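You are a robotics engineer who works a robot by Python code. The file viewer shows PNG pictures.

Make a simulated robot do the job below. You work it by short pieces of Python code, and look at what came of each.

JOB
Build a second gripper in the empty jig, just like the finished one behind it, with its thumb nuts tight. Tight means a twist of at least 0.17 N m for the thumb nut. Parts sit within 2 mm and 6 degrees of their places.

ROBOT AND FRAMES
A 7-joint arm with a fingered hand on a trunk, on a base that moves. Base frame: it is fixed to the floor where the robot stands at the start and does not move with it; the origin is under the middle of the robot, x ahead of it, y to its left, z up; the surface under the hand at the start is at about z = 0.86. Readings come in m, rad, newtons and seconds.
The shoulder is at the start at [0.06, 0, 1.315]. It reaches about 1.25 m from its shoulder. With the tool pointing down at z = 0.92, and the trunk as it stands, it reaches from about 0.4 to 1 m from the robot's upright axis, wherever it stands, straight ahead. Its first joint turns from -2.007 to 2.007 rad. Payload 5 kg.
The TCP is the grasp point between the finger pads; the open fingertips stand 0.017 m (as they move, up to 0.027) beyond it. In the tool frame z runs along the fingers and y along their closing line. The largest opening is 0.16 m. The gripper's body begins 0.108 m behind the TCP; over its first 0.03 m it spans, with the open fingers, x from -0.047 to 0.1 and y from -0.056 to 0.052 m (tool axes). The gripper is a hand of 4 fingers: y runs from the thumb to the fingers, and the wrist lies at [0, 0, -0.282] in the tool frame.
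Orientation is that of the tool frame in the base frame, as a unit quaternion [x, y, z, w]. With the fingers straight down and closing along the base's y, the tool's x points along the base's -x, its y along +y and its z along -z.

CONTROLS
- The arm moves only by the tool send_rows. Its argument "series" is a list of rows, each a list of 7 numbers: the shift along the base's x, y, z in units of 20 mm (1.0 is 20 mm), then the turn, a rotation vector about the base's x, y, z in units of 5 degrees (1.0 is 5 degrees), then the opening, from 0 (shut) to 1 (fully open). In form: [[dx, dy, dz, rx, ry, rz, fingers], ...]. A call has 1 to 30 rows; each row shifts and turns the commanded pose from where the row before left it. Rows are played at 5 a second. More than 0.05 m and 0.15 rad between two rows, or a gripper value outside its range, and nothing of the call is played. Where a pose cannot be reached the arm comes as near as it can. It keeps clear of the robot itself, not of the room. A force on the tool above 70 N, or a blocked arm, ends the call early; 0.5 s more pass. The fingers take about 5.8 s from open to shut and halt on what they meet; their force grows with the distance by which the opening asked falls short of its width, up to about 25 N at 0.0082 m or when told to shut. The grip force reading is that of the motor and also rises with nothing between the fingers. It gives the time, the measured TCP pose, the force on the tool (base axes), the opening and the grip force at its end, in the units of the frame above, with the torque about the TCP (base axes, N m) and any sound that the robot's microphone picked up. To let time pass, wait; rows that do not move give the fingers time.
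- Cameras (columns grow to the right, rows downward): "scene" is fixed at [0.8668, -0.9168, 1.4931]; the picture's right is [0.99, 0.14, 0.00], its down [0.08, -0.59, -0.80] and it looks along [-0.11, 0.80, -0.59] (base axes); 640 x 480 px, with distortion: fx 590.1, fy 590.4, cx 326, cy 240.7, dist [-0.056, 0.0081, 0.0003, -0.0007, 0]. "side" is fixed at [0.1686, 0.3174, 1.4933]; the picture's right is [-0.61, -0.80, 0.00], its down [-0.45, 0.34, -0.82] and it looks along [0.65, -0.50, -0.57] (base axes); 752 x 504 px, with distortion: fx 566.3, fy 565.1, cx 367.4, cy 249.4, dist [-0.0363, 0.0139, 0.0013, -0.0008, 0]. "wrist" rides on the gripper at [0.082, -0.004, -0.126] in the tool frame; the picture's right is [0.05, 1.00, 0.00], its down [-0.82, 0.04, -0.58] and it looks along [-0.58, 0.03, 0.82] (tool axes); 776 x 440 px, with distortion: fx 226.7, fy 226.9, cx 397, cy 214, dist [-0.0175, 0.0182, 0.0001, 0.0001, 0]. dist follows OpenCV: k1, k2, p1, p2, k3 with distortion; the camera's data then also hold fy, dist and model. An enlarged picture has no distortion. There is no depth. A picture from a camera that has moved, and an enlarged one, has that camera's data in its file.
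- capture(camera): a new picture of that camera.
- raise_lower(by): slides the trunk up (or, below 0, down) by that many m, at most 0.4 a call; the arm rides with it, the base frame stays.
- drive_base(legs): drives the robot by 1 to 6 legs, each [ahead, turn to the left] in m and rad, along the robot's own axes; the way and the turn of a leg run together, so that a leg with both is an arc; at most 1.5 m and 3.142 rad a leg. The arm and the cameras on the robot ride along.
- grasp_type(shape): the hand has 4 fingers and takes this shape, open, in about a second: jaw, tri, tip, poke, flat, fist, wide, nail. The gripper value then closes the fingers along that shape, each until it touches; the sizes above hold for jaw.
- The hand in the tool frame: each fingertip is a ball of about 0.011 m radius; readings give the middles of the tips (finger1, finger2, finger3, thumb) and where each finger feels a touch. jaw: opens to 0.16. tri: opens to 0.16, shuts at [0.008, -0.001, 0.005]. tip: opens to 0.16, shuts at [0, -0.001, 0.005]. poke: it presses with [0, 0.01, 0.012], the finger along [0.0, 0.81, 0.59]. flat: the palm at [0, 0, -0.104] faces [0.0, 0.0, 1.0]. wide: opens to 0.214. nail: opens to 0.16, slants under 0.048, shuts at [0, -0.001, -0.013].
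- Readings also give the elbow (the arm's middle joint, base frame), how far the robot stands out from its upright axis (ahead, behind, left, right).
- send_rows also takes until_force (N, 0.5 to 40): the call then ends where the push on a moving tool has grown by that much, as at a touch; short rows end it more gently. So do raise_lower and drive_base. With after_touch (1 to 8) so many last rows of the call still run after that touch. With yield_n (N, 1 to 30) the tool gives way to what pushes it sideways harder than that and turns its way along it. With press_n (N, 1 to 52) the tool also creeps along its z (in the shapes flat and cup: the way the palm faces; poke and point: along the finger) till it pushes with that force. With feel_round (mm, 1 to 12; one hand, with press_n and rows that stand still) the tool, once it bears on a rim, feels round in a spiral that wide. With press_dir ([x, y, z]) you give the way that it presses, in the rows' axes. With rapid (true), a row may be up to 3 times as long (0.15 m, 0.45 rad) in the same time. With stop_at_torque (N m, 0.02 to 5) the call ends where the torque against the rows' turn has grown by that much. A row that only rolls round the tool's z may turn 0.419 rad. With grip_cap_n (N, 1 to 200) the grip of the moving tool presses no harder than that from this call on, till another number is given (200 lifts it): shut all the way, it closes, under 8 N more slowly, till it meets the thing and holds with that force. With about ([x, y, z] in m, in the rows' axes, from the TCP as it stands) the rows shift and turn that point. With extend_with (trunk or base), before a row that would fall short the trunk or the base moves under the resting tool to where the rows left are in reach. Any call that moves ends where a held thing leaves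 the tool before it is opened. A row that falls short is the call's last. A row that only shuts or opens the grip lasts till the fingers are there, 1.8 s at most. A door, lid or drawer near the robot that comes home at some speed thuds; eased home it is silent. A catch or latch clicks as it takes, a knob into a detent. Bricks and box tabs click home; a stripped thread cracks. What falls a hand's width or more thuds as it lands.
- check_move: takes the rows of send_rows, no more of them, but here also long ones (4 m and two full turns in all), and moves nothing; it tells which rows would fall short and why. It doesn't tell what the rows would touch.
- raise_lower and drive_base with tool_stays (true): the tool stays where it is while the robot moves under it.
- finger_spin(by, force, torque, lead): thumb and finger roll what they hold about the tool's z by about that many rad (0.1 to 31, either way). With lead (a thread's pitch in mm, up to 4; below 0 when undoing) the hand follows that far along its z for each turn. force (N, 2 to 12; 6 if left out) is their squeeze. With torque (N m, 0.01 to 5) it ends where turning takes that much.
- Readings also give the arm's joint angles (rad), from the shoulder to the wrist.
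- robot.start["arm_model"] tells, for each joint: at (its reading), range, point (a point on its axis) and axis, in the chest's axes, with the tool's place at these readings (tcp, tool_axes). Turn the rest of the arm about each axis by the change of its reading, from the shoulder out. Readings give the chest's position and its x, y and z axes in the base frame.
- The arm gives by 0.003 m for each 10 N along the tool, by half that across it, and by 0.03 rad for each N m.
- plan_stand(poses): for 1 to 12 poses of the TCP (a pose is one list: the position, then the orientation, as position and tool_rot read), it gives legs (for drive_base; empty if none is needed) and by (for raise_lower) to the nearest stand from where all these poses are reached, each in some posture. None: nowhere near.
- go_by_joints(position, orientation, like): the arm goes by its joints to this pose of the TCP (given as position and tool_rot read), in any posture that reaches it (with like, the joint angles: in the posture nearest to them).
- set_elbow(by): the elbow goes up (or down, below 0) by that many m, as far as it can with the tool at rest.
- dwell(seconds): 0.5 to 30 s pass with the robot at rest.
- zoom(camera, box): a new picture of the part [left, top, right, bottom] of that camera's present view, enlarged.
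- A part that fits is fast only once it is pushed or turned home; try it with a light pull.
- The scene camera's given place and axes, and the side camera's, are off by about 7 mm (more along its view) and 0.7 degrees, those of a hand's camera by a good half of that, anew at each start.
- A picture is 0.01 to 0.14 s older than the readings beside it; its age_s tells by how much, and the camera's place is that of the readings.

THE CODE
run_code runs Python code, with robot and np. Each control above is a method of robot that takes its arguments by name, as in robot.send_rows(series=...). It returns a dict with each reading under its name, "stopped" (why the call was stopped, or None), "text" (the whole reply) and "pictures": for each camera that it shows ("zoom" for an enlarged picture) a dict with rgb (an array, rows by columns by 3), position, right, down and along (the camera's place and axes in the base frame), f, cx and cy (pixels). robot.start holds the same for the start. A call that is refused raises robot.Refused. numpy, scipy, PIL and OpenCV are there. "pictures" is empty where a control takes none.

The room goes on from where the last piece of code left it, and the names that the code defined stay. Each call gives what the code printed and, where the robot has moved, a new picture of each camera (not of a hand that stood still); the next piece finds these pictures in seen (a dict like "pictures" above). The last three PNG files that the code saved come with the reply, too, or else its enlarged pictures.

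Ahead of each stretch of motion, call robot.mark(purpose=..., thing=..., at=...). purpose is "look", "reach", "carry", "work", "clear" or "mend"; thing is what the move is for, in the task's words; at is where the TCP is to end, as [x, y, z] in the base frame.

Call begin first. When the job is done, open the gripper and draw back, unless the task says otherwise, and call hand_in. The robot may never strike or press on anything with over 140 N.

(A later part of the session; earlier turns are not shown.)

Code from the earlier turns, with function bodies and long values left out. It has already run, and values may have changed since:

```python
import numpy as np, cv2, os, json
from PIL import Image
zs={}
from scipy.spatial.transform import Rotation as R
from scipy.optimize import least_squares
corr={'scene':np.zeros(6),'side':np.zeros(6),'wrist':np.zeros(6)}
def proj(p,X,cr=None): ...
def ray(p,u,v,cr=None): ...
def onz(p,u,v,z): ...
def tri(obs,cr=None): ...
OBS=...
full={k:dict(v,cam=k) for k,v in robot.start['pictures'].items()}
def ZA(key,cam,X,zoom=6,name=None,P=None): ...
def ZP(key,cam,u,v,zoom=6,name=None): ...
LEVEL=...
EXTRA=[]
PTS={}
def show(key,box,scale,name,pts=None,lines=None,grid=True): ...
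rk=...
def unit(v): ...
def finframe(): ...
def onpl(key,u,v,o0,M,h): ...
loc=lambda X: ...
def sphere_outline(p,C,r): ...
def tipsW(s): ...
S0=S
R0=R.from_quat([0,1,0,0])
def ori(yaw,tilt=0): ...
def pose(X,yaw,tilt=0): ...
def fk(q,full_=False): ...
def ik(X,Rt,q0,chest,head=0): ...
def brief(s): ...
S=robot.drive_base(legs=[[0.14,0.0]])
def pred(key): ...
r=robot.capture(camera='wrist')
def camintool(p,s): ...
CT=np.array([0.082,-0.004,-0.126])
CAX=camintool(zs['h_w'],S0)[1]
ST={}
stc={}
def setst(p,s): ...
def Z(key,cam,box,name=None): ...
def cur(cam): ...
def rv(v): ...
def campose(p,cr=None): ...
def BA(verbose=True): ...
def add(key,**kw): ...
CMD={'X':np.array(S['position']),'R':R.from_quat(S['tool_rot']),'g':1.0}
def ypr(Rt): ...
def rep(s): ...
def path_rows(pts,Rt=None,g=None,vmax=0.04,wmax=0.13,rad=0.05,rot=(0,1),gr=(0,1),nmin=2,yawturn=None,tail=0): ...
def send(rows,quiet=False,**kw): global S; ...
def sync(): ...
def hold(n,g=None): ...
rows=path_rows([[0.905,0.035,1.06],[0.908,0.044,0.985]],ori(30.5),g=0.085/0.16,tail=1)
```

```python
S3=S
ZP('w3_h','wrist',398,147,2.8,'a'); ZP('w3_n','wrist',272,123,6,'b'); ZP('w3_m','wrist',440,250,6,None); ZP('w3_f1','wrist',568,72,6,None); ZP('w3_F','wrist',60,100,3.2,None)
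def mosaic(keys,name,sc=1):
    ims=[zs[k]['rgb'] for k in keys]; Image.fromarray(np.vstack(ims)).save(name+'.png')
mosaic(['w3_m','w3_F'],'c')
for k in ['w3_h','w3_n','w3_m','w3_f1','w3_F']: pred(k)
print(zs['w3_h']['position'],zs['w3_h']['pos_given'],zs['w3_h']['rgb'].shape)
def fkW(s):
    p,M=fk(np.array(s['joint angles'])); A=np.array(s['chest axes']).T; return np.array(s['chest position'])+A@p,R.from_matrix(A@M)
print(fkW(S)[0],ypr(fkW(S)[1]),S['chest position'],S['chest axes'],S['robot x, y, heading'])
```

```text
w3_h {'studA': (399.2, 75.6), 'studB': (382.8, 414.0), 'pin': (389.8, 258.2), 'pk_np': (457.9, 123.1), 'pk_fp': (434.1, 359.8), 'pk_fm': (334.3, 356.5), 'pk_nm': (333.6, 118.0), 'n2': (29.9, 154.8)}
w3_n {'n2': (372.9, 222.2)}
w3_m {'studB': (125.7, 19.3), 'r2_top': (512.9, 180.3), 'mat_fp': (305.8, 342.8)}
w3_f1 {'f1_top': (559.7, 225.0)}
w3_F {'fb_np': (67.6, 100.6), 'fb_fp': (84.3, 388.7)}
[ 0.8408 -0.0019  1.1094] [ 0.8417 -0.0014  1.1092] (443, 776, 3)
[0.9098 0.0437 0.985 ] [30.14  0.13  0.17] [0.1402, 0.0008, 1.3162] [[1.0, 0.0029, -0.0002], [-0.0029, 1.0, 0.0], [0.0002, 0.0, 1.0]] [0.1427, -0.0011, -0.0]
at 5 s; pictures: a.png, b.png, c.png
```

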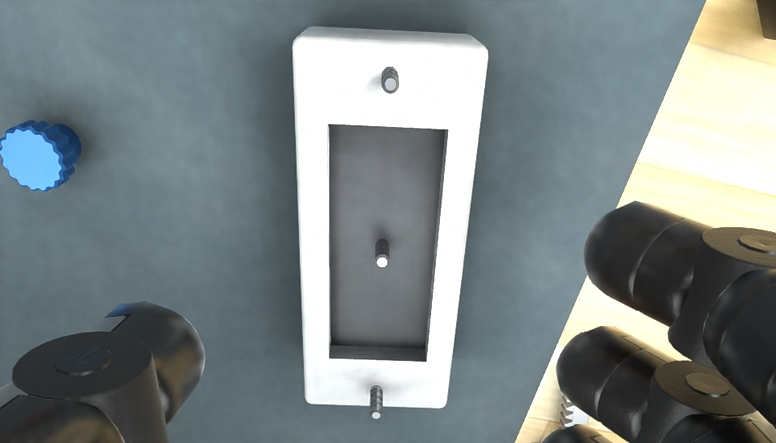

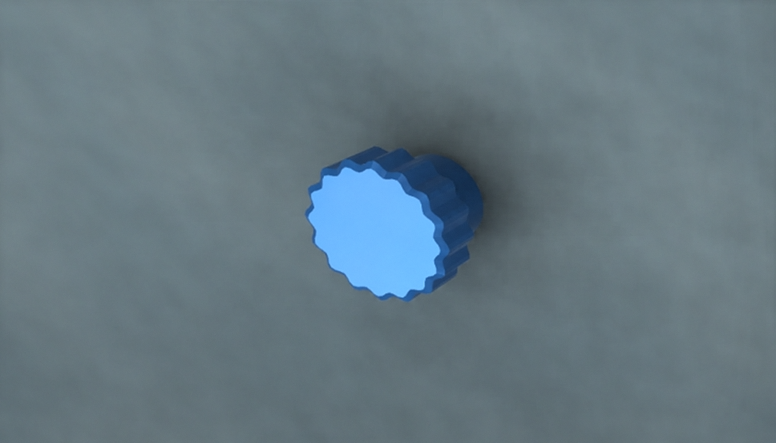

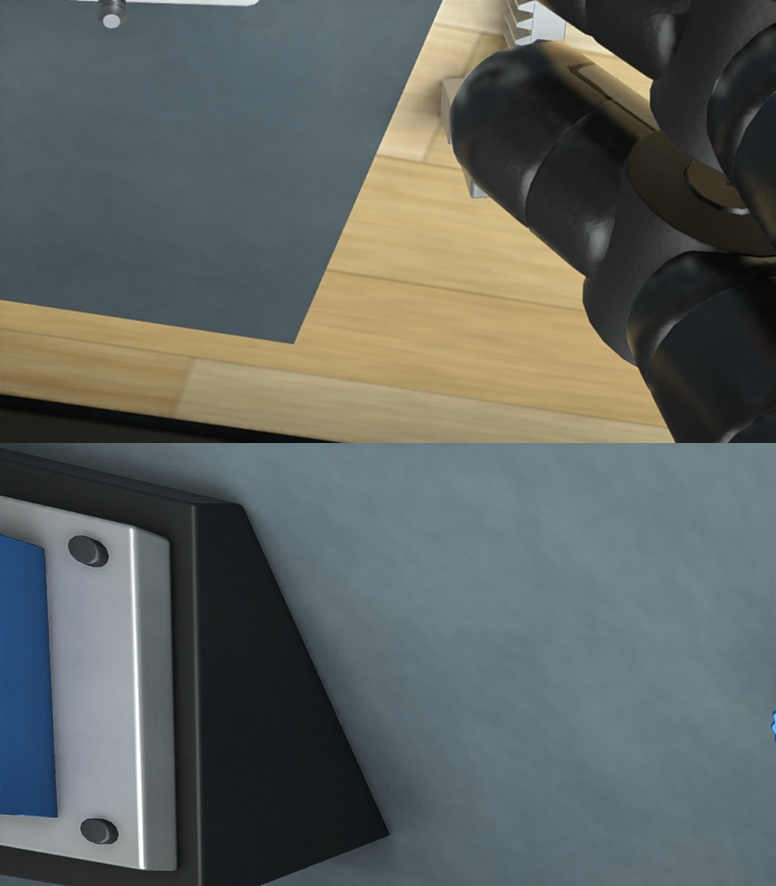

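```python
import inspect
RAW={}
def setst(p,s):
    sid=s['time']; p.setdefault('pos_given',np.array(p['position'])); p.setdefault('ax_given',np.array([p['right'],p['down'],p['along']]))
    Rt=R.from_quat(s['tool_rot']); X=np.array(s['position'])
    if not p.get('fake'):
        Rc=R.align_vectors(p['ax_given'],CAX)[0]; Xc=p['pos_given']-Rc.apply(CT)
        RAW[sid]=dict(s=s,Xc=Xc,Rc=Rc,cmd=RAW[sid]['cmd'] if sid in RAW else (CMD['X'].copy(),CMD['R']))
        Rt=R.from_quat([Rt.as_quat(),Rc.as_quat()]).mean(); X=(X+Xc)/2
        ST[sid]=(X,Rt); stc.setdefault(sid,np.zeros(6)); p['st']=sid
    p['position']=X+Rt.apply(CT); p['right'],p['down'],p['along']=Rt.apply(CAX); p.pop('_M',None)
def cur(cam):
    p=dict(full[cam]); 
    if cam=='wrist': p['fake']=True; setst(p,S)
    return p
S2={'time':1.4,'position':[0.8494,-0.1289,1.1418],'tool_rot':[-0.002,1.0,0.0,-0.001]}
for k,p in zs.items():
    if p['cam']=='wrist': setst(p,S2 if k.startswith('w2_') else S3 if k.startswith('w3_') else S0)
STSIG=[.0007,.0012]
def BA(verbose=True):
    names=list(OBS); X0=np.array([PTS[n] if n in PTS else tri(OBS[n])[0] for n in names])
    cams=['scene','side','wrist']; sts=sorted({zs[k]['st'] for o in OBS.values() for k in o if 'st' in zs[k]}); allc=cams+sts; N=6*len(allc)
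    by={}
    for i,n in enumerate(names):
        for k,uv in OBS[n].items(): by.setdefault(k,[]).append((i,*uv))
    by={k:np.array(v) for k,v in by.items()}
    def unpack(x): return {c:x[6*i:6*i+6] for i,c in enumerate(allc)},x[N:].reshape(-1,3)
    def res(x):
        cr,PP=unpack(x); P=dict(zip(names,PP)); r=[]
        for k,a in by.items(): r.append(((proj(zs[k],PP[a[:,0].astype(int)],cr)-a[:,1:])/zs[k].get('sig',.8)).ravel())
        for c in cams:
            s=0.55 if c=='wrist' else 1
            r+=[cr[c][:3]/(np.array([.005,.005,.008])*s),cr[c][3:]/(np.radians(.5)*s)]
        for c in sts: r+=[cr[c][:3]/STSIG[0],cr[c][3:]/STSIG[1]]
        for L in LEVEL:
            z=np.array([P[n][2] for n in L]); r.append((z-z.mean())/0.0002)
        for f in EXTRA: r.append(np.atleast_1d(f(P,cr)))
        return np.concatenate(r)
    s=least_squares(res,np.r_[np.concatenate([corr[c] for c in cams]+[stc[c] for c in sts]),X0.ravel()],x_scale=0.001,loss='soft_l1',f_scale=3)
    cr,PP=unpack(s.x); corr.update({c:cr[c].copy() for c in cams}); stc.update({c:cr[c].copy() for c in sts}); PTS.update(dict(zip(names,PP))); P=PTS
    sd=np.sqrt(np.diag(np.linalg.inv(s.jac.T@s.jac)))
    for i,c in enumerate(allc): print(c,np.round(cr[c][:3]*1000,1),np.round(np.degrees(cr[c][3:]),2),'sd',np.round(sd[6*i:6*i+3]*1000,1),np.round(np.degrees(sd[6*i+3:6*i+6]),2))
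    for i,n in enumerate(names):
        e={k:round(float(np.linalg.norm(proj(zs[k],P[n])-uv)),1) for k,uv in OBS[n].items()}
        if verbose or max(e.values())>2: print(n,P[n],'sd',np.round(sd[N+3*i:N+3+3*i]*1000,1),{k:v for k,v in e.items() if v>1.5})
add('w3_h',studA=(390,85),studB=(376,415),pin=(382,261),pk_np=(448,129),pk_fp=(426,361),pk_fm=(329,358),pk_nm=(328.5,124))
add('w3_n',n2=(374,231.5)); add('w3_m',studB=(111,21),mat_fp=(294,344)); add('w3_F',fb_np=(84,107.5),fb_fp=(95.5,387.5))
BA()
print(np.linalg.norm(PTS['studA']-PTS['studB']),np.linalg.norm(PTS['jb_np']-PTS['jb_nm']),np.linalg.norm(PTS['jb_np']-PTS['jb_fp']))
```

```text
scene [-1.6  4.8  2.5] [-0.03 -0.73  0.04] sd [3.1 2.9 4. ] [0.06 0.13 0.1 ]
side [-1.9 -0.6  1.1] [-0.57  0.23  0.21] sd [2.  2.5 2.8] [0.05 0.13 0.09]
wrist [2.7 2.2 0. ] [ 0.04 -0.    0.27] sd [1.7 1.9 2.6] [0.07 0.1  0.13]
0.0 [-0.4 -0.4  0.1] [ 0.03 -0.03 -0.03] sd [0.6 0.5 0.5] [0.05 0.06 0.05]
1.4 [ 0.8  0.3 -0.4] [ 0.03 -0.03 -0.07] sd [0.6 0.5 0.5] [0.05 0.06 0.05]
4.8 [-0.4  0.1  0.4] [-0.08  0.03  0.1 ] sd [0.7 0.6 0.6] [0.06 0.06 0.05]
studA [0.8627 0.0175 0.9196] sd [1.8 1.7 3. ] {}
studB [0.9586 0.0737 0.9196] sd [2.  1.8 3. ] {'h_w': 2.3}
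pin [0.9104 0.0456 0.9084] sd [1.9 1.7 3.1] {}
pk_np [0.8653 0.0408 0.9031] sd [1.8 1.7 3.1] {}
pk_fp [0.937  0.0829 0.9029] sd [2.  1.8 3.1] {}
pk_fm [0.9561 0.0505 0.9029] sd [2.  1.8 3.1] {}
pk_nm [0.8842 0.0088 0.9029] sd [1.8 1.7 3.1] {}
cv_h1 [ 0.7534 -0.1615  0.8818] sd [1.7 1.8 3.1] {}
cv_h2 [ 0.724  -0.0541  0.8815] sd [1.6 1.6 3.1] {}
cv_c [ 0.7387 -0.1078  0.8818] sd [1.7 1.7 3.1] {}
r1_top [0.7242 0.0031 0.8927] sd [1.6 1.6 3.1] {}
jb_np [ 0.804  -0.3105  0.8728] sd [2.  2.1 3.1] {}
jb_fp [ 0.8711 -0.2857  0.8729] sd [2.  2.1 3.1] {}
jb_nm [ 0.8599 -0.462   0.8728] sd [2.3 2.5 3.1] {}
pinion [ 0.9723 -0.3235  0.8908] sd [2.3 2.3 3.1] {}
r2_top [0.9661 0.1775 0.8927] sd [2.1 1.9 3.1] {}
f1_top [0.7786 0.1228 0.9241] sd [1.6 1.6 3. ] {}
f2_top [ 0.8645 -0.2136  0.9242] sd [1.9 2.  3. ] {}
mat_np [0.5639 0.0131 0.863 ] sd [1.5 1.5 3.1] {}
mat_nm [ 0.8881 -0.8661  0.863 ] sd [3.2 4.  3.1] {}
mat_fp [1.0579 0.1951 0.8629] sd [2.3 2.  3.1] {}
n1 [0.6102 0.1265 0.8885] sd [1.5 1.5 3.1] {}
n2 [ 0.9513 -0.0697  0.8886] sd [2.  1.9 3.1] {}
fb_np [ 1.0043 -0.2367  0.8922] sd [2.3 2.2 3.1] {}
fb_fp [ 1.0646 -0.2142  0.9231] sd [2.4 2.3 3.1] {}
fb_nm [ 1.06   -0.3878  0.8923] sd [2.6 2.6 3.1] {}
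jb_fm [ 0.9273 -0.4371  0.8728] sd [2.4 2.6 3.1] {}
0.11120835217174692 0.16145307061267541 0.071492299173381
at 5 s; pictures: none, as the robot has not moved
```

```python
def tcp(sid=None):
    sid=S['time'] if sid is None else sid; X,Rt=ST[sid]; d=stc[sid]; return X+d[:3],R.from_rotvec(d[3:])*Rt
def tipsB(s):
    X,Rt=tcp(s['time']); return X+Rt.apply(np.array(s['fingertips']))
def frame(c,yaw): 
    Rz=R.from_euler('z',yaw,degrees=True); return lambda L:np.array(c)+Rz.apply(np.array(L,float)/1000)
def rect(a,b,z,a0=None,b0=None):
    a0=-a if a0 is None else a0; b0=-b if b0 is None else b0
    return [[a,b,z],[a0,b,z],[a0,b0,z],[a,b0,z],[a,b,z]]
def circ(x,y,z,r): t=np.linspace(0,2*np.pi,41); return np.c_[x+r*np.cos(t),y+r*np.sin(t),z+0*t]
ZT=PTS['mat_np'][2]
Hc=(PTS['studA']+PTS['studB'])/2; Hc[2]=ZT; d=PTS['studB']-PTS['studA']; Hy=np.degrees(np.arctan2(d[1],d[0])); print(Hc,Hy)
f=frame(Hc,Hy); L=[f(rect(65,28.5,38)),f(rect(65,28.5,2))]
ZP('w3_t','wrist',400,190,3.2)
T=tipsB(S)
show('w3_t',(0,0,776,443),1.6,'a',lines=[sphere_outline(zs['w3_t'],c,r) for c,r in zip(T,[.011,.011,.011,.0128])]+L)
show('h_sc',(40,160,580,480),2,'b',lines=L)
show('w2_h',(300,0,700,443),2,'c',lines=L)
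```

```text
[0.9106 0.0456 0.863 ] 30.36901402901857
at 5 s; pictures: a.png, b.png, c.png
```

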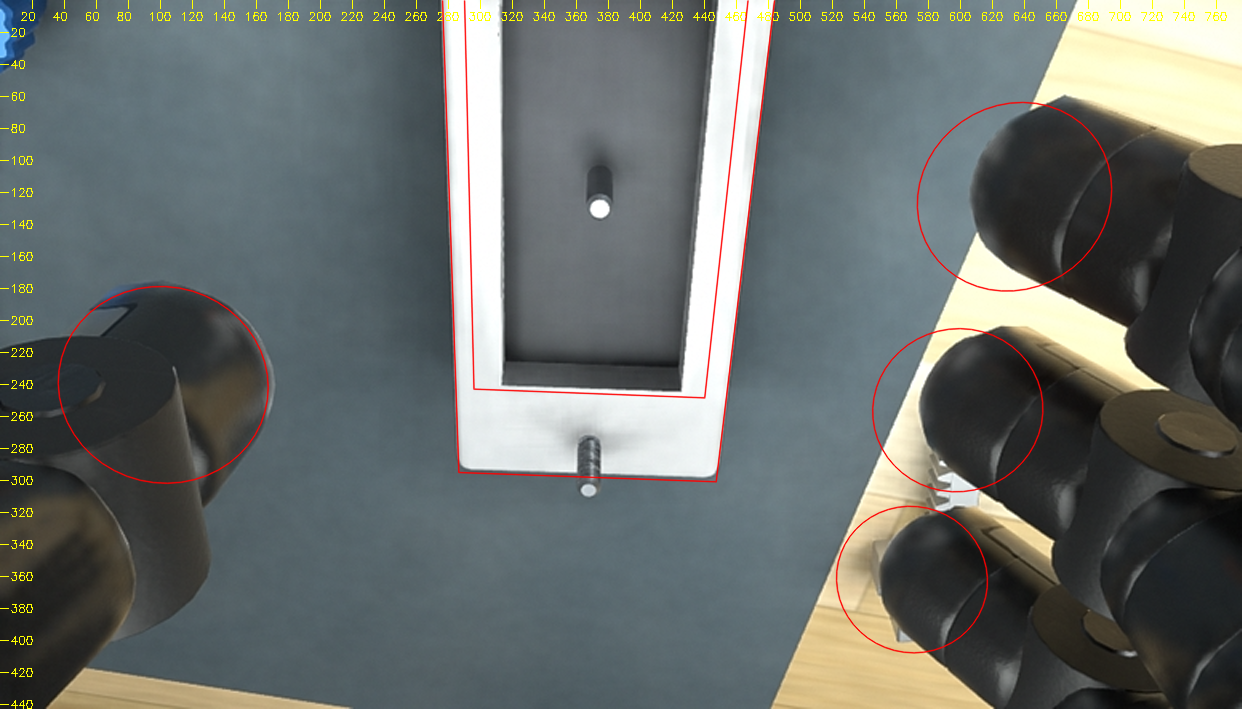

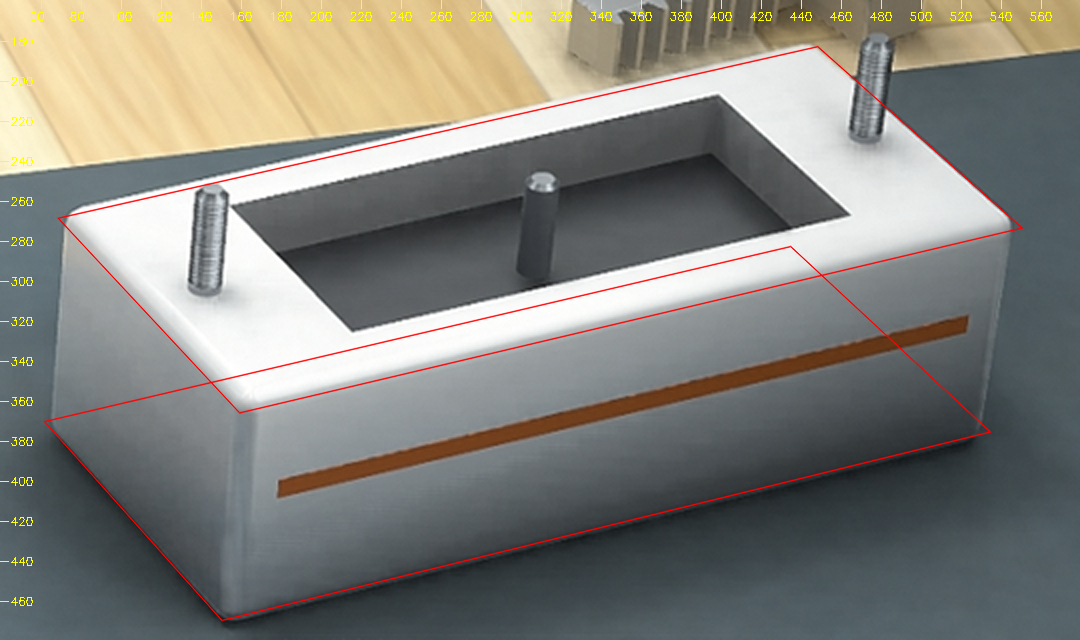

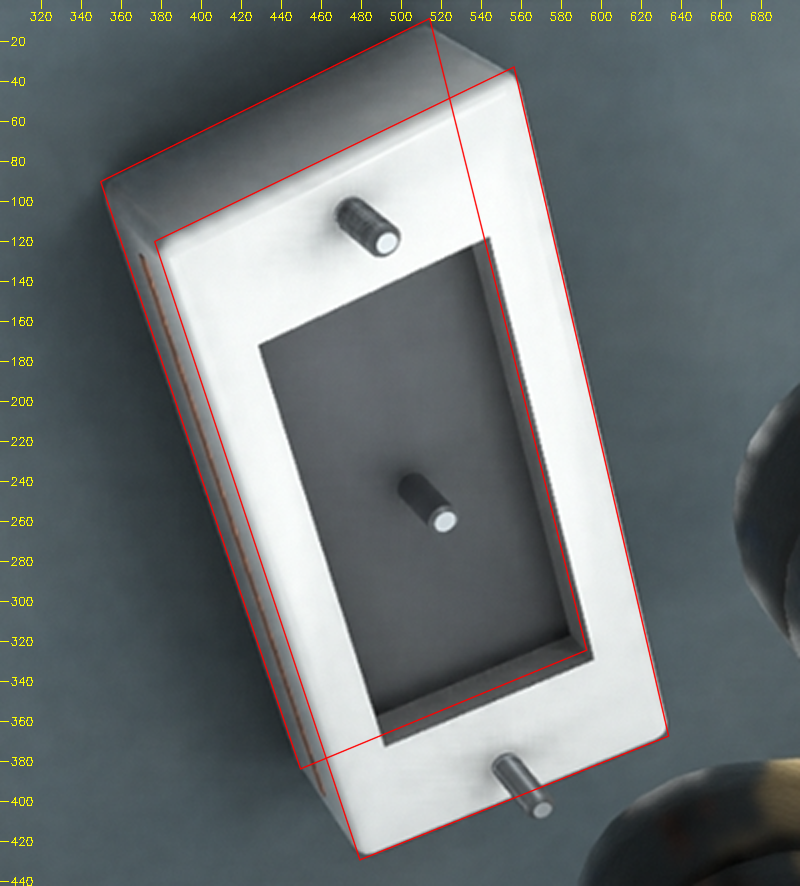

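```python
EXTRA[:]=[lambda P,cr:(cr['wrist'][0]+0.0007)/0.0007]
BA(False)
ZT=PTS['mat_np'][2]
Hc=(PTS['studA']+PTS['studB'])/2; Hc[2]=ZT; d=PTS['studB']-PTS['studA']; Hy=np.degrees(np.arctan2(d[1],d[0])); print(Hc,Hy,tcp()[0],ypr(tcp()[1]))
off=tcp()[0]-CMD['X']; print(off)
G=Hc+[0,0,0.032]-off*0.7
robot.mark(purpose='reach',thing='housing',at=G.tolist())
send(path_rows([G+[0,0,.04],G],ori(Hy+0.3),g=0.072/.16,vmax=.025))
send(hold(1,0.045/.16)+hold(2,0.045/.16));
```

```text
scene [-2.1  7.2 -1.9] [-0.04 -0.68  0.08] sd [3.2 2.7 3.2] [0.06 0.12 0.1 ]
side [-0.8 -1.4  1. ] [-0.57  0.27  0.24] sd [1.9 2.5 2.8] [0.05 0.13 0.09]
wrist [-0.2  2.2  0.2] [ 0.02 -0.02  0.32] sd [0.7 1.9 2.7] [0.07 0.1  0.13]
0.0 [-0.3 -0.2  0.2] [ 0.02 -0.03 -0.04] sd [0.6 0.5 0.5] [0.05 0.06 0.05]
1.4 [ 1.3  0.3 -0.3] [ 0.03 -0.04 -0.08] sd [0.5 0.5 0.5] [0.05 0.06 0.05]
4.8 [-0.8 -0.   0.2] [-0.09  0.04  0.09] sd [0.6 0.6 0.5] [0.06 0.06 0.05]
studB [0.9602 0.0714 0.9188] sd [1.8 1.3 3.1] {'h_w': 2.3}
[0.9121 0.0432 0.862 ] 30.31101388419598 [0.9093 0.0425 0.9833] [30.14  0.2   0.18]
[ 0.0013 -0.0015 -0.0017]
t 6.5 pos [0.9125, 0.0437, 0.8944] yaw,tilt,roll [30.6  -0.05  0.25] F [1.3, 0.9, -0.3] T [0.01, 0.01, 0.0] open 0.0716 grip 0.1 stopped None
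   cmd [0.9112 0.0443 0.8951] [30.61  0.   -0.  ] q [0.201, 1.035, 0.372, 1.616, -0.59, 0.599, -1.604]
   tips [[0.0305, 0.0464, 0.0057], [-0.0005, 0.0465, 0.0058], [-0.03, 0.0476, 0.0058], [-0.0004, -0.0481, 0.0045]]
   | joints allow a turn about the tool's z of: [5.76, -1.745]
t 7.8 pos [0.9125, 0.0434, 0.8939] yaw,tilt,roll [30.6  -0.08  0.14] F [0.1, -0.6, -0.5] T [0.06, 0.03, 0.01] open 0.054 grip 25.1 stopped None
   cmd [0.9112 0.0443 0.8951] [30.61  0.   -0.  ] q [0.202, 1.037, 0.372, 1.616, -0.588, 0.599, -1.606]
   tips [[0.0298, 0.0381, 0.0067], [-0.0007, 0.038, 0.007], [-0.0297, 0.0382, 0.0061], [0.0006, -0.0377, 0.0032]]
   | mean force: [-0.26, -0.24, 0.24]
   | touch: [[0.0291, 0.03, 0.0053], [0.0004, 0.03, 0.0059], [-0.0301, 0.0295, 0.0063], [-0.0004, -0.0282, 0.0029]]
   | joints allow a turn about the tool's z of: [5.76, -1.745]
at 8 s; pictures: scene, wrist, side
```

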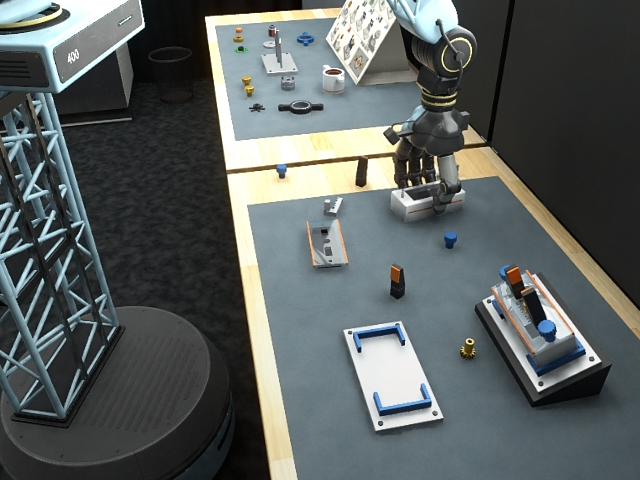

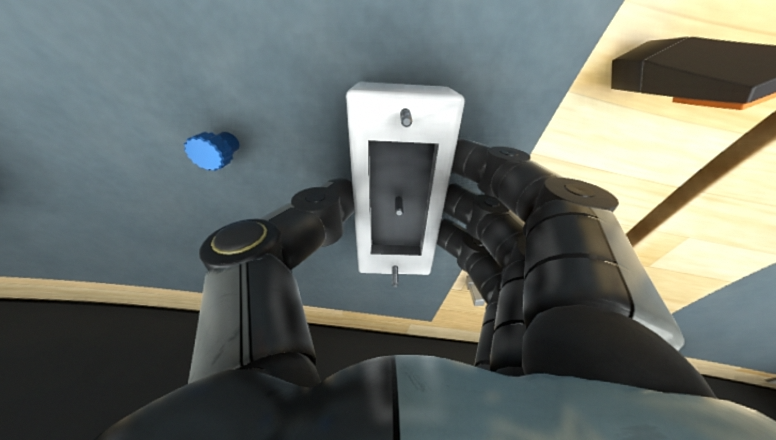

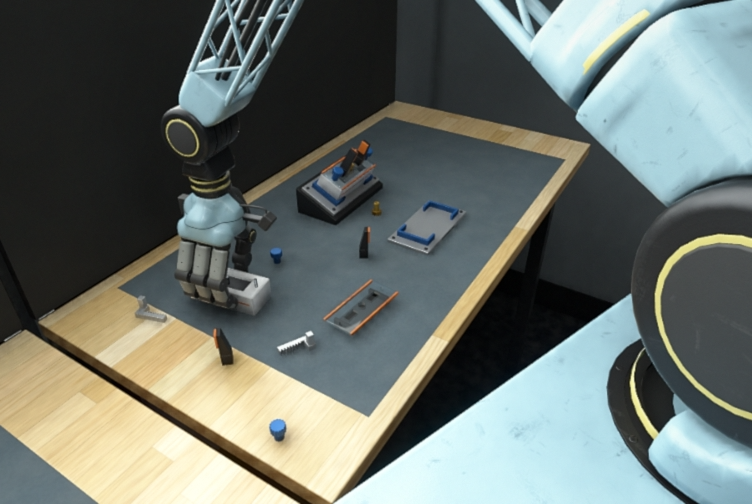

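```python
S4=S
ZP('w4_h','wrist',402,190,2.0,'c'); 
Jc=np.mean([PTS[k] for k in ['jb_np','jb_fp','jb_nm','jb_fm']],axis=0); print(Jc)
robot.mark(purpose='carry',thing='housing',at=[Jc[0],Jc[1],ZT+0.040])
X=CMD['X']
rows=path_rows([[X[0],X[1],1.005],[Jc[0],Jc[1],1.005],[Jc[0],Jc[1],0.925]],ori(-69.6),rot=(0.12,0.85),rad=0.06,tail=2)
print(len(rows),robot.check_move(series=rows)['text'])
send(rows); S5=S
ZP('w5_h','wrist',402,190,2.0,'a'); ZA('s5','scene',Jc+[0,0,.025],4,'b')
```

```text
[ 0.8664 -0.3773  0.8718]
22 every row is in reach
fingertips at the last pose, as now bent (base frame): [[0.894, -0.337, 0.919], [0.905, -0.365, 0.919], [0.915, -0.393, 0.919], [0.833, -0.391, 0.922]]
t 12.3 pos [0.8665, -0.3787, 0.9242] yaw,tilt,roll [-69.8   -0.04   0.25] F [0.2, 0.1, -3.4] T [-0.01, -0.01, 0.02] open 0.0539 grip 24.8 stopped None
   cmd [ 0.8664 -0.3773  0.925 ] [-69.6   0.   -0. ] q [0.555, 1.019, 0.058, 1.454, -0.084, 0.674, -0.812]
   tips [[0.0298, 0.0381, 0.0067], [-0.0007, 0.038, 0.007], [-0.0297, 0.0382, 0.0061], [0.0006, -0.0377, 0.0032]]
   | mean force: [0.56, 0.04, -3.53]
   | touch: [[0.0303, 0.0304, 0.0058], [-0.0001, 0.0303, 0.0055], [-0.0302, 0.03, 0.006], [-0.0004, -0.0281, 0.003]]
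   | joints allow a turn about the tool's z of: [4.538, -2.793]
at 12 s; pictures: scene, wrist, side, c.png, a.png, b.png
```

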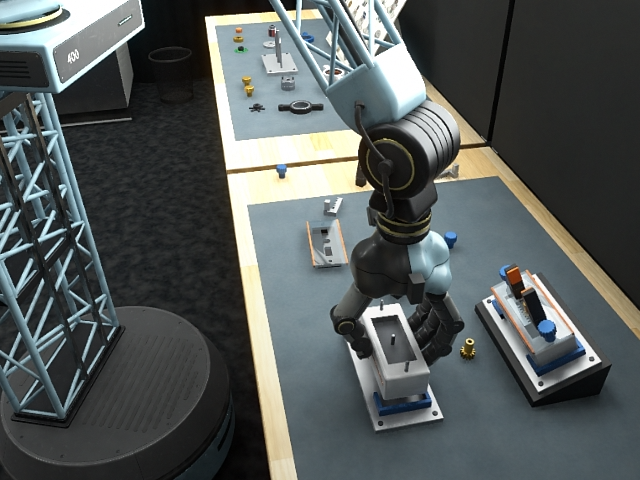

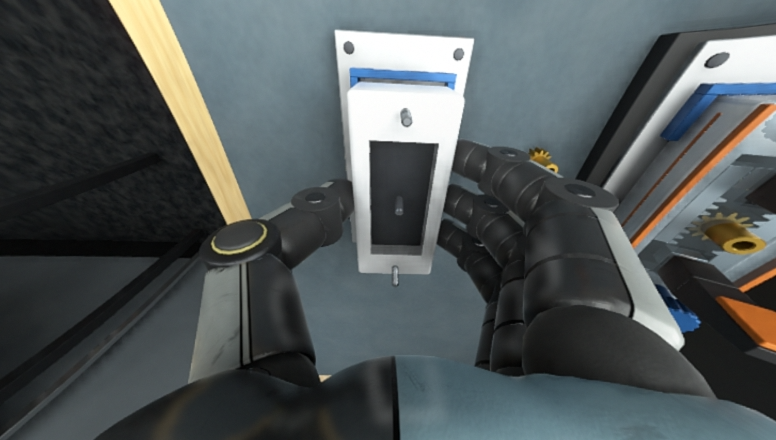

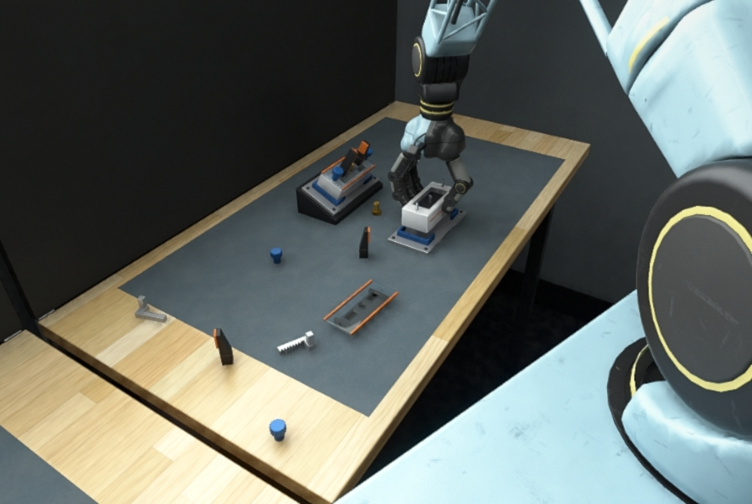

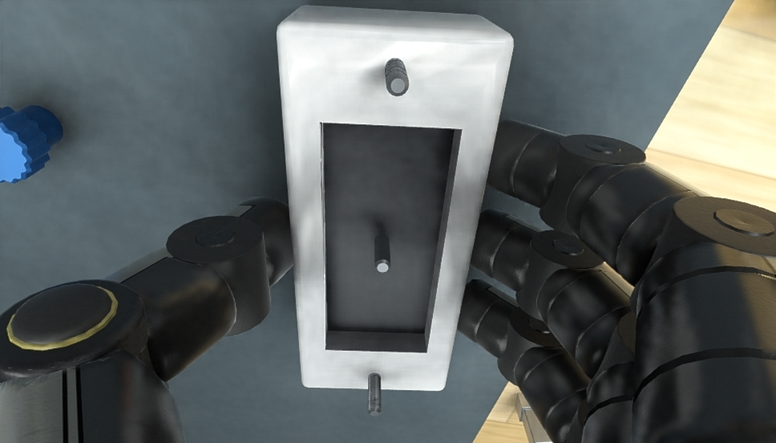

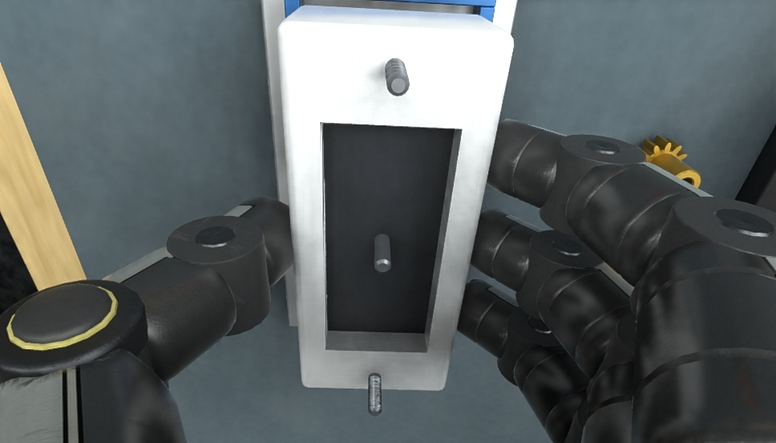

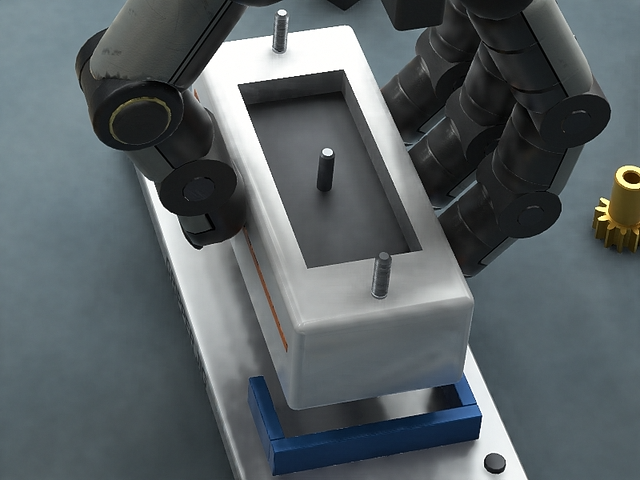

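```python
ZP('w5_j','wrist',404,70,4.5,'a'); ZA('d5','side',Jc+[0,0,.04],7,'b'); ZP('w5_F','wrist',700,170,1.6,'c'); ZP('w5_F2','wrist',712,240,4.5); ZP('w5_F3','wrist',712,60,6)
for k in ['w5_j','d5','w5_F','s5']: pred(k)
```

```text
w5_j {'jb_np': (130.8, 115.7), 'jb_fp': (632.2, 145.3)}
d5 {'jb_fp': (123.8, 462.0), 'jb_nm': (594.5, 280.4), 'pinion': (6.8, 221.5), 'jb_fm': (382.3, 216.6)}
w5_F {'jb_np': (108.9, 22.9), 'jb_fp': (287.5, 33.5), 'jb_nm': (128.5, 330.0), 'pinion': (435.1, 223.5), 'fb_np': (680.0, 56.0), 'fb_nm': (467.1, 362.9), 'jb_fm': (238.0, 334.0)}
s5 {'jb_np': (155.7, 138.3), 'jb_fp': (342.8, 109.0), 'pinion': (631.7, 176.9), 'jb_fm': (495.5, 461.6)}
at 12 s; pictures: a.png, b.png, c.png
```

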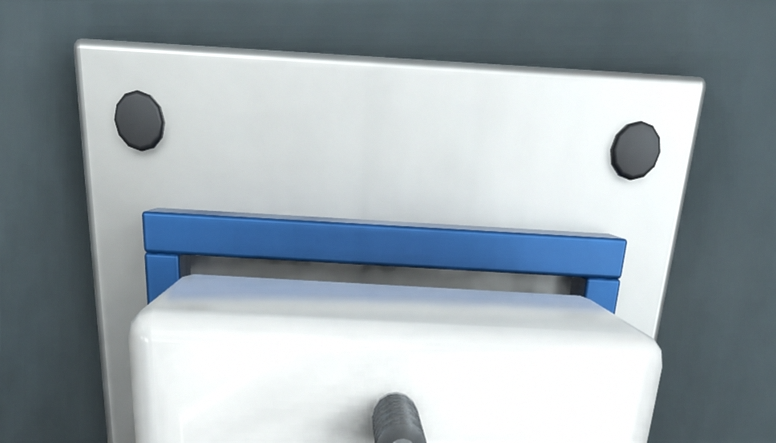

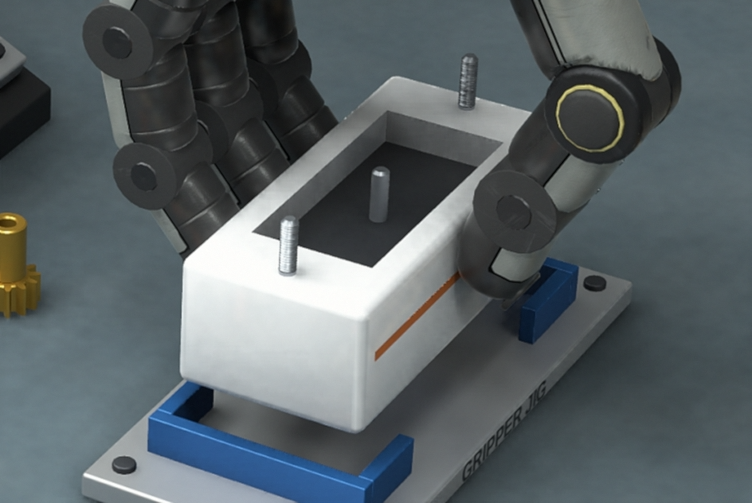

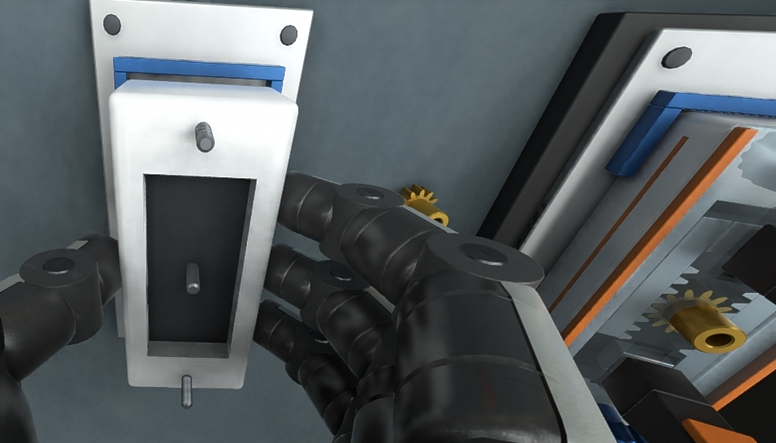

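```python
add('w5_j',jb_np=(138.7,121),jb_fp=(636,150.7)); add('w5_F',fb_np=(677.5,58.5))
add('w5_h',h5A=(398.5,87),h5B=(375,411),h5P=(382.5,266),h5a=(320.3,122),h5b=(461.5,128.3),h5c=(427,352.5),h5d=(326,349.7))
add('s5',h5A=(282.5,12.5),h5B=(384.5,256),h5P=(328,152.5),h5a=(237.5,84.5),h5b=(343,69.5),h5c=(423.5,250),h5d=(307,268))
add('d5',h5A=(289.5,219.5),h5B=(470,56.5),h5P=(380.5,170),h5a=(372,268),h5b=(251,232),h5c=(386.5,109.5),h5d=(503.5,142))
add('w4_h',h4A=(398.5,87),h4B=(375,411),h4P=(382.5,266),h4a=(320.3,122),h4b=(461.5,128.3),h4c=(427,352.5),h4d=(326,349.7))
mp={'A':'studA','B':'studB','P':'pin','a':'pk_nm','b':'pk_np','c':'pk_fp','d':'pk_fm'}
for k,v in mp.items(): PTS['h4'+k]=PTS[v].copy()
Mh=R.from_euler('z',30.3,degrees=True).as_matrix()
def c_h4(P,cr):
    D=np.array([P['h4'+k]-P[v] for k,v in mp.items()])@Mh; return (D/[.0004,.002,.0005]).ravel()
def c_y(P,cr):
    X,Rt=ST[12.3]; d=cr[12.3]; c=np.mean([P['h5'+k] for k in 'abcd'],axis=0)-[0,0,.012]
    return (((rv(d[3:])@Rt.as_matrix()).T@(c-X-d[:3]))[1]-0.0009)/0.0003
EXTRA[:]=[c_h4,c_y,lambda P,cr:(np.linalg.norm(P['studA']-P['studB'])-0.112)/0.0003]
BA()
print(np.linalg.norm(PTS['studA']-PTS['studB']),np.linalg.norm(PTS['h5A']-PTS['h5B']),np.linalg.norm(PTS['jb_np']-PTS['jb_nm']),np.linalg.norm(PTS['jb_np']-PTS['jb_fp']))
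def jig():
    global Jc,Jy,ZT,JM
    ZT=np.mean([PTS[k][2] for k in LEVEL[0]])
    Jc=np.mean([PTS[k] for k in ['jb_np','jb_fp','jb_nm','jb_fm']],axis=0); Jc[2]=ZT
    d=PTS['jb_np']+PTS['jb_fp']-PTS['jb_nm']-PTS['jb_fm']; Jy=np.degrees(np.arctan2(d[1],d[0])); JM=R.from_euler('z',Jy,degrees=True).as_matrix(); print('jig',Jc,Jy)
jig()
J=lambda X:np.round((np.array(X)-Jc)@JM*1000,2)
for k in 'ABPabcd': print(k,J(PTS['h5'+k]))
for uv in [(143,212),(627,239),(179,255),(587,277)]: print(J(onz('w5_j',*uv,ZT+.0197)))
Image.fromarray(zs['w5_F2']['rgb']).save('a.png')
```

```text
scene [-2.3  8.8 -4.5] [-0.02 -0.65  0.07] sd [1.5 2.5 2.3] [0.05 0.09 0.07]
side [-0.8 -1.2 -0.4] [-0.59  0.27  0.24] sd [1.7 2.5 2.1] [0.05 0.09 0.07]
wrist [-0.9  2.6  0.6] [ 0.02 -0.01  0.33] sd [0.3 1.7 2.4] [0.06 0.08 0.09]
0.0 [-0.7 -0.1  0.1] [ 0.02 -0.03 -0.04] sd [0.5 0.4 0.4] [0.05 0.06 0.04]
1.4 [ 1.3  0.4 -0.4] [ 0.03 -0.04 -0.09] sd [0.5 0.4 0.4] [0.05 0.06 0.04]
4.8 [-0.8  0.1 -0.3] [-0.09  0.04  0.1 ] sd [0.5 0.5 0.4] [0.06 0.06 0.05]
7.8 [ 0.3 -0.1  0.2] [ 0. -0. -0.] sd [0.5 0.5 0.5] [0.07 0.07 0.07]
12.3 [ 0.1 -0.1  0.4] [ 0.   -0.01  0.02] sd [0.6 0.6 0.5] [0.06 0.06 0.05]
studA [0.8648 0.015  0.9175] sd [0.8 0.5 2.9] {}
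studB [0.9614 0.0714 0.9175] sd [0.9 0.6 2.9] {'h_w': 2.3}
pin [0.9128 0.0432 0.9062] sd [0.9 0.6 2.9] {}
pk_np [0.8674 0.0384 0.901 ] sd [0.8 0.5 2.9] {}
pk_fp [0.9396 0.0807 0.9007] sd [0.9 0.6 2.9] {}
pk_fm [0.9588 0.048  0.9007] sd [0.9 0.6 2.9] {}
pk_nm [0.8864 0.0061 0.9008] sd [0.8 0.5 2.9] {}
cv_h1 [ 0.7546 -0.165   0.8794] sd [0.6 0.4 2.9] {}
cv_h2 [ 0.7253 -0.0569  0.8792] sd [0.6 0.5 2.9] {}
cv_c [ 0.74   -0.111   0.8794] sd [0.6 0.4 2.9] {}
r1_top [0.7255 0.0006 0.8904] sd [0.7 0.5 2.9] {}
jb_np [ 0.8054 -0.3148  0.8704] sd [0.7 0.5 2.9] {}
jb_fp [ 0.8729 -0.29    0.8704] sd [0.7 0.5 2.9] {}
jb_nm [ 0.8614 -0.4672  0.8703] sd [0.8 0.8 2.9] {}
pinion [ 0.9746 -0.3281  0.8885] sd [0.8 0.7 2.9] {}
r2_top [0.969  0.1758 0.8905] sd [1.1 0.8 2.9] {}
f1_top [0.7803 0.1209 0.9221] sd [0.8 0.6 2.9] {}
f2_top [ 0.8662 -0.2174  0.9221] sd [0.7 0.5 2.9] {}
mat_np [0.5644 0.0107 0.8606] sd [0.7 0.7 2.9] {}
mat_nm [ 0.8892 -0.8731  0.8605] sd [1.5 2.  2.9] {}
mat_fp [1.0614 0.1934 0.8605] sd [1.2 0.9 2.9] {}
n1 [0.6111 0.1248 0.8862] sd [0.8 0.8 2.9] {}
n2 [ 0.9538 -0.0728  0.8863] sd [0.8 0.5 2.9] {}
fb_np [ 1.0069 -0.2408  0.8898] sd [0.8 0.6 2.9] {}
fb_fp [ 1.0677 -0.2183  0.921 ] sd [1.  0.7 2.9] {}
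fb_nm [ 1.0627 -0.3927  0.89  ] sd [1.  0.9 2.9] {}
jb_fm [ 0.9291 -0.4423  0.8703] sd [0.9 0.8 2.9] {}
h5A [ 0.8491 -0.3264  0.9482] sd [0.7 0.6 2.9] {}
h5B [ 0.8876 -0.4315  0.9478] sd [0.8 0.8 2.9] {}
h5P [ 0.8681 -0.3789  0.9366] sd [0.8 0.7 2.9] {}
h5a [ 0.8359 -0.3461  0.9316] sd [0.7 0.6 2.9] {}
h5b [ 0.8712 -0.333   0.9312] sd [0.7 0.6 2.9] {}
h5c [ 0.9004 -0.4119  0.9311] sd [0.8 0.7 2.9] {}
h5d [ 0.8647 -0.4249  0.9316] sd [0.8 0.7 2.9] {}
h4A [0.8648 0.0154 0.9176] sd [0.8 0.6 2.9] {}
h4B [0.961  0.0718 0.9172] sd [0.9 0.7 2.9] {}
h4P [0.9128 0.0432 0.9062] sd [0.9 0.7 2.9] {}
h4a [0.8863 0.0061 0.9007] sd [0.8 0.6 3. ] {}
h4b [0.8673 0.0382 0.9008] sd [0.8 0.7 3. ] {}
h4c [0.9395 0.0809 0.9008] sd [0.9 0.8 2.9] {}
h4d [0.9586 0.0486 0.9009] sd [1.  0.7 2.9] {}
0.11189474344159055 0.11185720237573667 0.16235292188186878 0.07191582463722593
jig [ 0.8672 -0.3786  0.8606] 110.22816246843709
A [55.17 -1.03 87.69]
B [-56.69  -0.82  87.21]
P [-0.67 -0.75 76.06]
a [41.31 18.13 71.01]
b [ 41.32 -19.56  70.63]
c [-42.79 -19.68  70.59]
d [-42.62  18.32  71.02]
[70.7  34.44 19.7 ]
[ 70.73 -34.6   19.7 ]
[65.7  29.63 19.7 ]
[ 65.77 -29.71  19.7 ]
at 12 s; pictures: a.png
```

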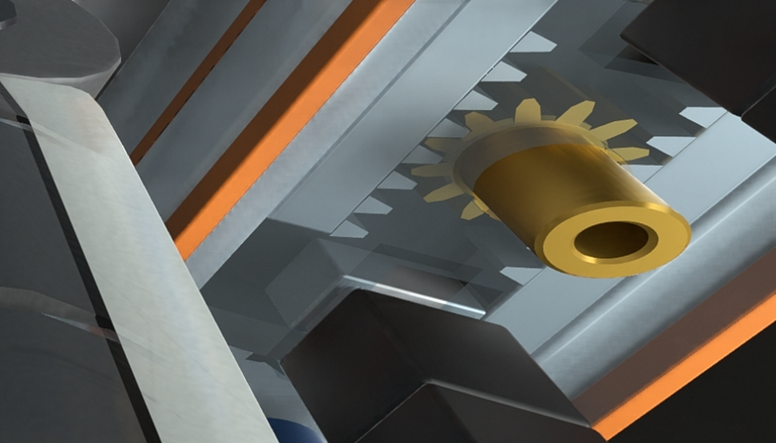

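```python
def JD(u,v,z): return JM@np.array([u,v,z])/1000
def JW(u,v,z): return Jc+JD(u,v,z)
X=CMD['X']+JD(0.7,0.4,0)
send(path_rows([X-[0,0,.004],X-[0,0,.020]],ori(-69.5),vmax=.005,rad=.002,rot=(0,.2))+[[0,0,-.075,0,0,0,CMD['g']]]*3,until_force=6)
ZA('s6','scene',Jc+[0,0,.025],4,'a'); ZA('d6','side',Jc+[0,0,.03],7,'b')
```

```text
t 14.6 pos [0.8666, -0.3777, 0.9022] yaw,tilt,roll [-69.54   0.03   0.16] F [-2.0, 0.3, 2.0] T [0.0, -0.1, 0.03] open 0.0537 grip 24.2 stopped None
   cmd [ 0.8658 -0.3768  0.9005] [-69.5   0.   -0. ] q [0.553, 1.054, 0.056, 1.442, -0.086, 0.649, -0.812]
   tips [[0.0298, 0.0381, 0.0067], [-0.0007, 0.038, 0.007], [-0.0297, 0.0382, 0.0061], [0.0006, -0.0377, 0.0032]]
   | touch: [[0.0302, 0.0297, 0.0061], [-0.0001, 0.0303, 0.0055], [-0.0304, 0.0303, 0.006], [0.0002, -0.0279, 0.0028]]
   | joints allow a turn about the tool's z of: [4.538, -2.793]
at 15 s; pictures: scene, wrist, side, a.png, b.png
```

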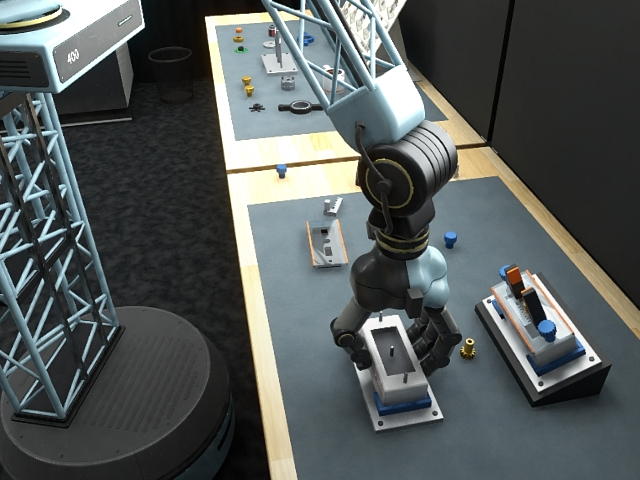

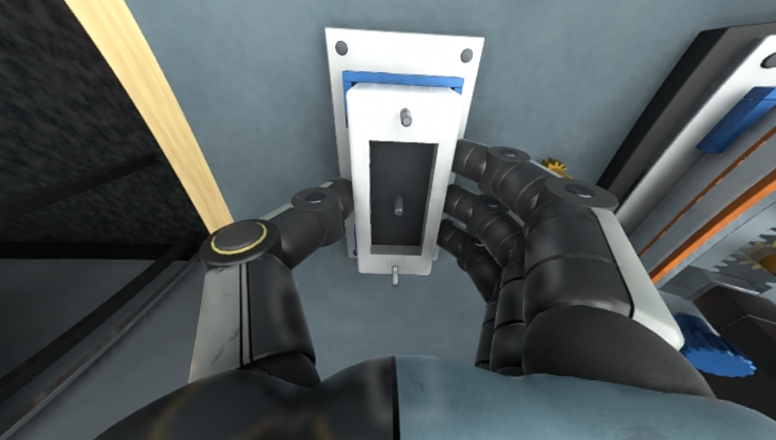

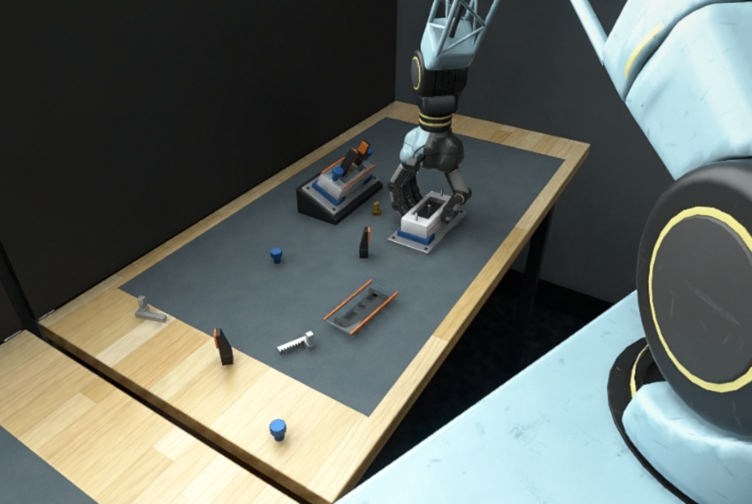

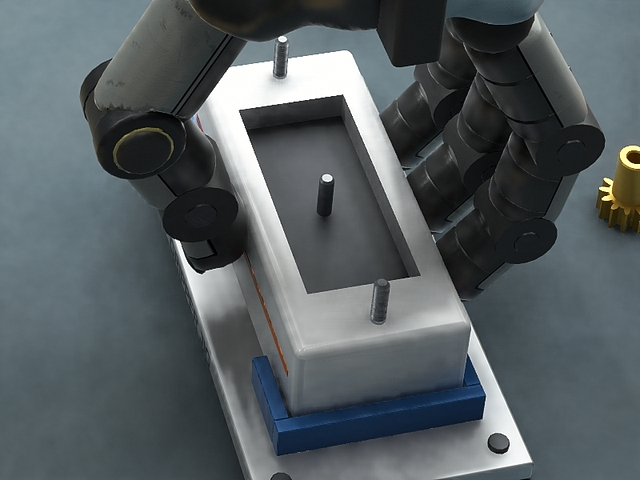

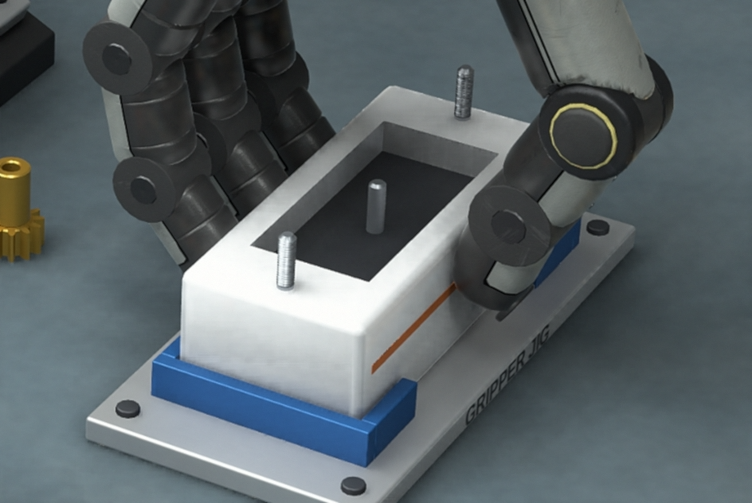

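```python
X=CMD['X'].copy()
robot.mark(purpose='clear',thing='housing',at=[0.845,-0.32,0.99])
send(hold(1,0.070/.16)+path_rows([[X[0],X[1],0.985],[0.845,-0.32,0.99]],g=0.070/.16,gr=(0,.001),rad=.03)[0:0],quiet=True)
send(path_rows([[X[0],X[1],0.985],[0.845,-0.32,0.99]],rad=.03),quiet=True)
robot.mark(purpose='reach',thing='rack',at=[0.7255,0.0006,ZT+0.0285])
S=robot.grasp_type(shape='tip'); CMD['g']=1.0; rep(S)
ZA('s7','scene',Jc+[0,0,.045],5,'a'); ZA('d7','side',Jc+[0,0,.045],9,'b')
Q={k:tri(o) for k,o in rk.items()}
a=Q['back_end'][0]-Q['back_head'][0]+Q['root_end'][0]-Q['root_head'][0]; a[2]=0; a/=np.linalg.norm(a); b=np.array([-a[1],a[0],0])
r1y=np.degrees(np.arctan2(a[1],a[0])); print('yaw',r1y,Q['post'][0])
for k,(X,e) in Q.items():
    d=X-Q['post'][0]; print(k,np.round([d@a*1000,d@b*1000,(X[2]-ZT)*1000],2),np.round(e,2))
```

```text
t 19.0 pos [0.8479, -0.3213, 0.99] yaw,tilt,roll [-69.64   0.03   0.16] F [0.1, -0.2, 0.4] T [0.0, 0.02, -0.02] open 0.1587 grip 0.1 stopped None
   cmd [ 0.845 -0.32   0.99 ] [-69.5   0.   -0. ] q [0.506, 0.859, 0.061, 1.621, -0.079, 0.665, -0.756]
   tips [[0.029, 0.1177, -0.0086], [-0.0004, 0.0899, 0.0063], [-0.0301, 0.1168, -0.0083], [0.0001, -0.0888, 0.006]]
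yaw 83.37162541752015 [0.7255 0.0007 0.8901]
back_end [ 47.76 -18.43   9.55] [0.05 0.26 0.24]
back_head [ -5.77 -18.55   9.42] [0.06 0.06]
root_end [ 47.7  -11.23   9.78] [0.26 0.33 0.18]
root_head [ -5.73 -11.1    9.51] [0.01 0.01]
head_out [-5.85  5.79  9.73] [0.15 0.1  0.1 ]
head_in [5.71 5.58 9.56] [0.03 0.03]
post [ 0.    0.   29.57] [0.09 0.01 0.08]
tooth1 [13.42 -7.74  9.88] [0.1  0.18 0.13]
tooth8 [46.38 -7.65  9.89] [0.1  0.17 0.16]
head_out_b [-5.9   5.77  0.07] [0.12 0.1  0.18]
at 19 s; pictures: scene, wrist, side, a.png, b.png
```

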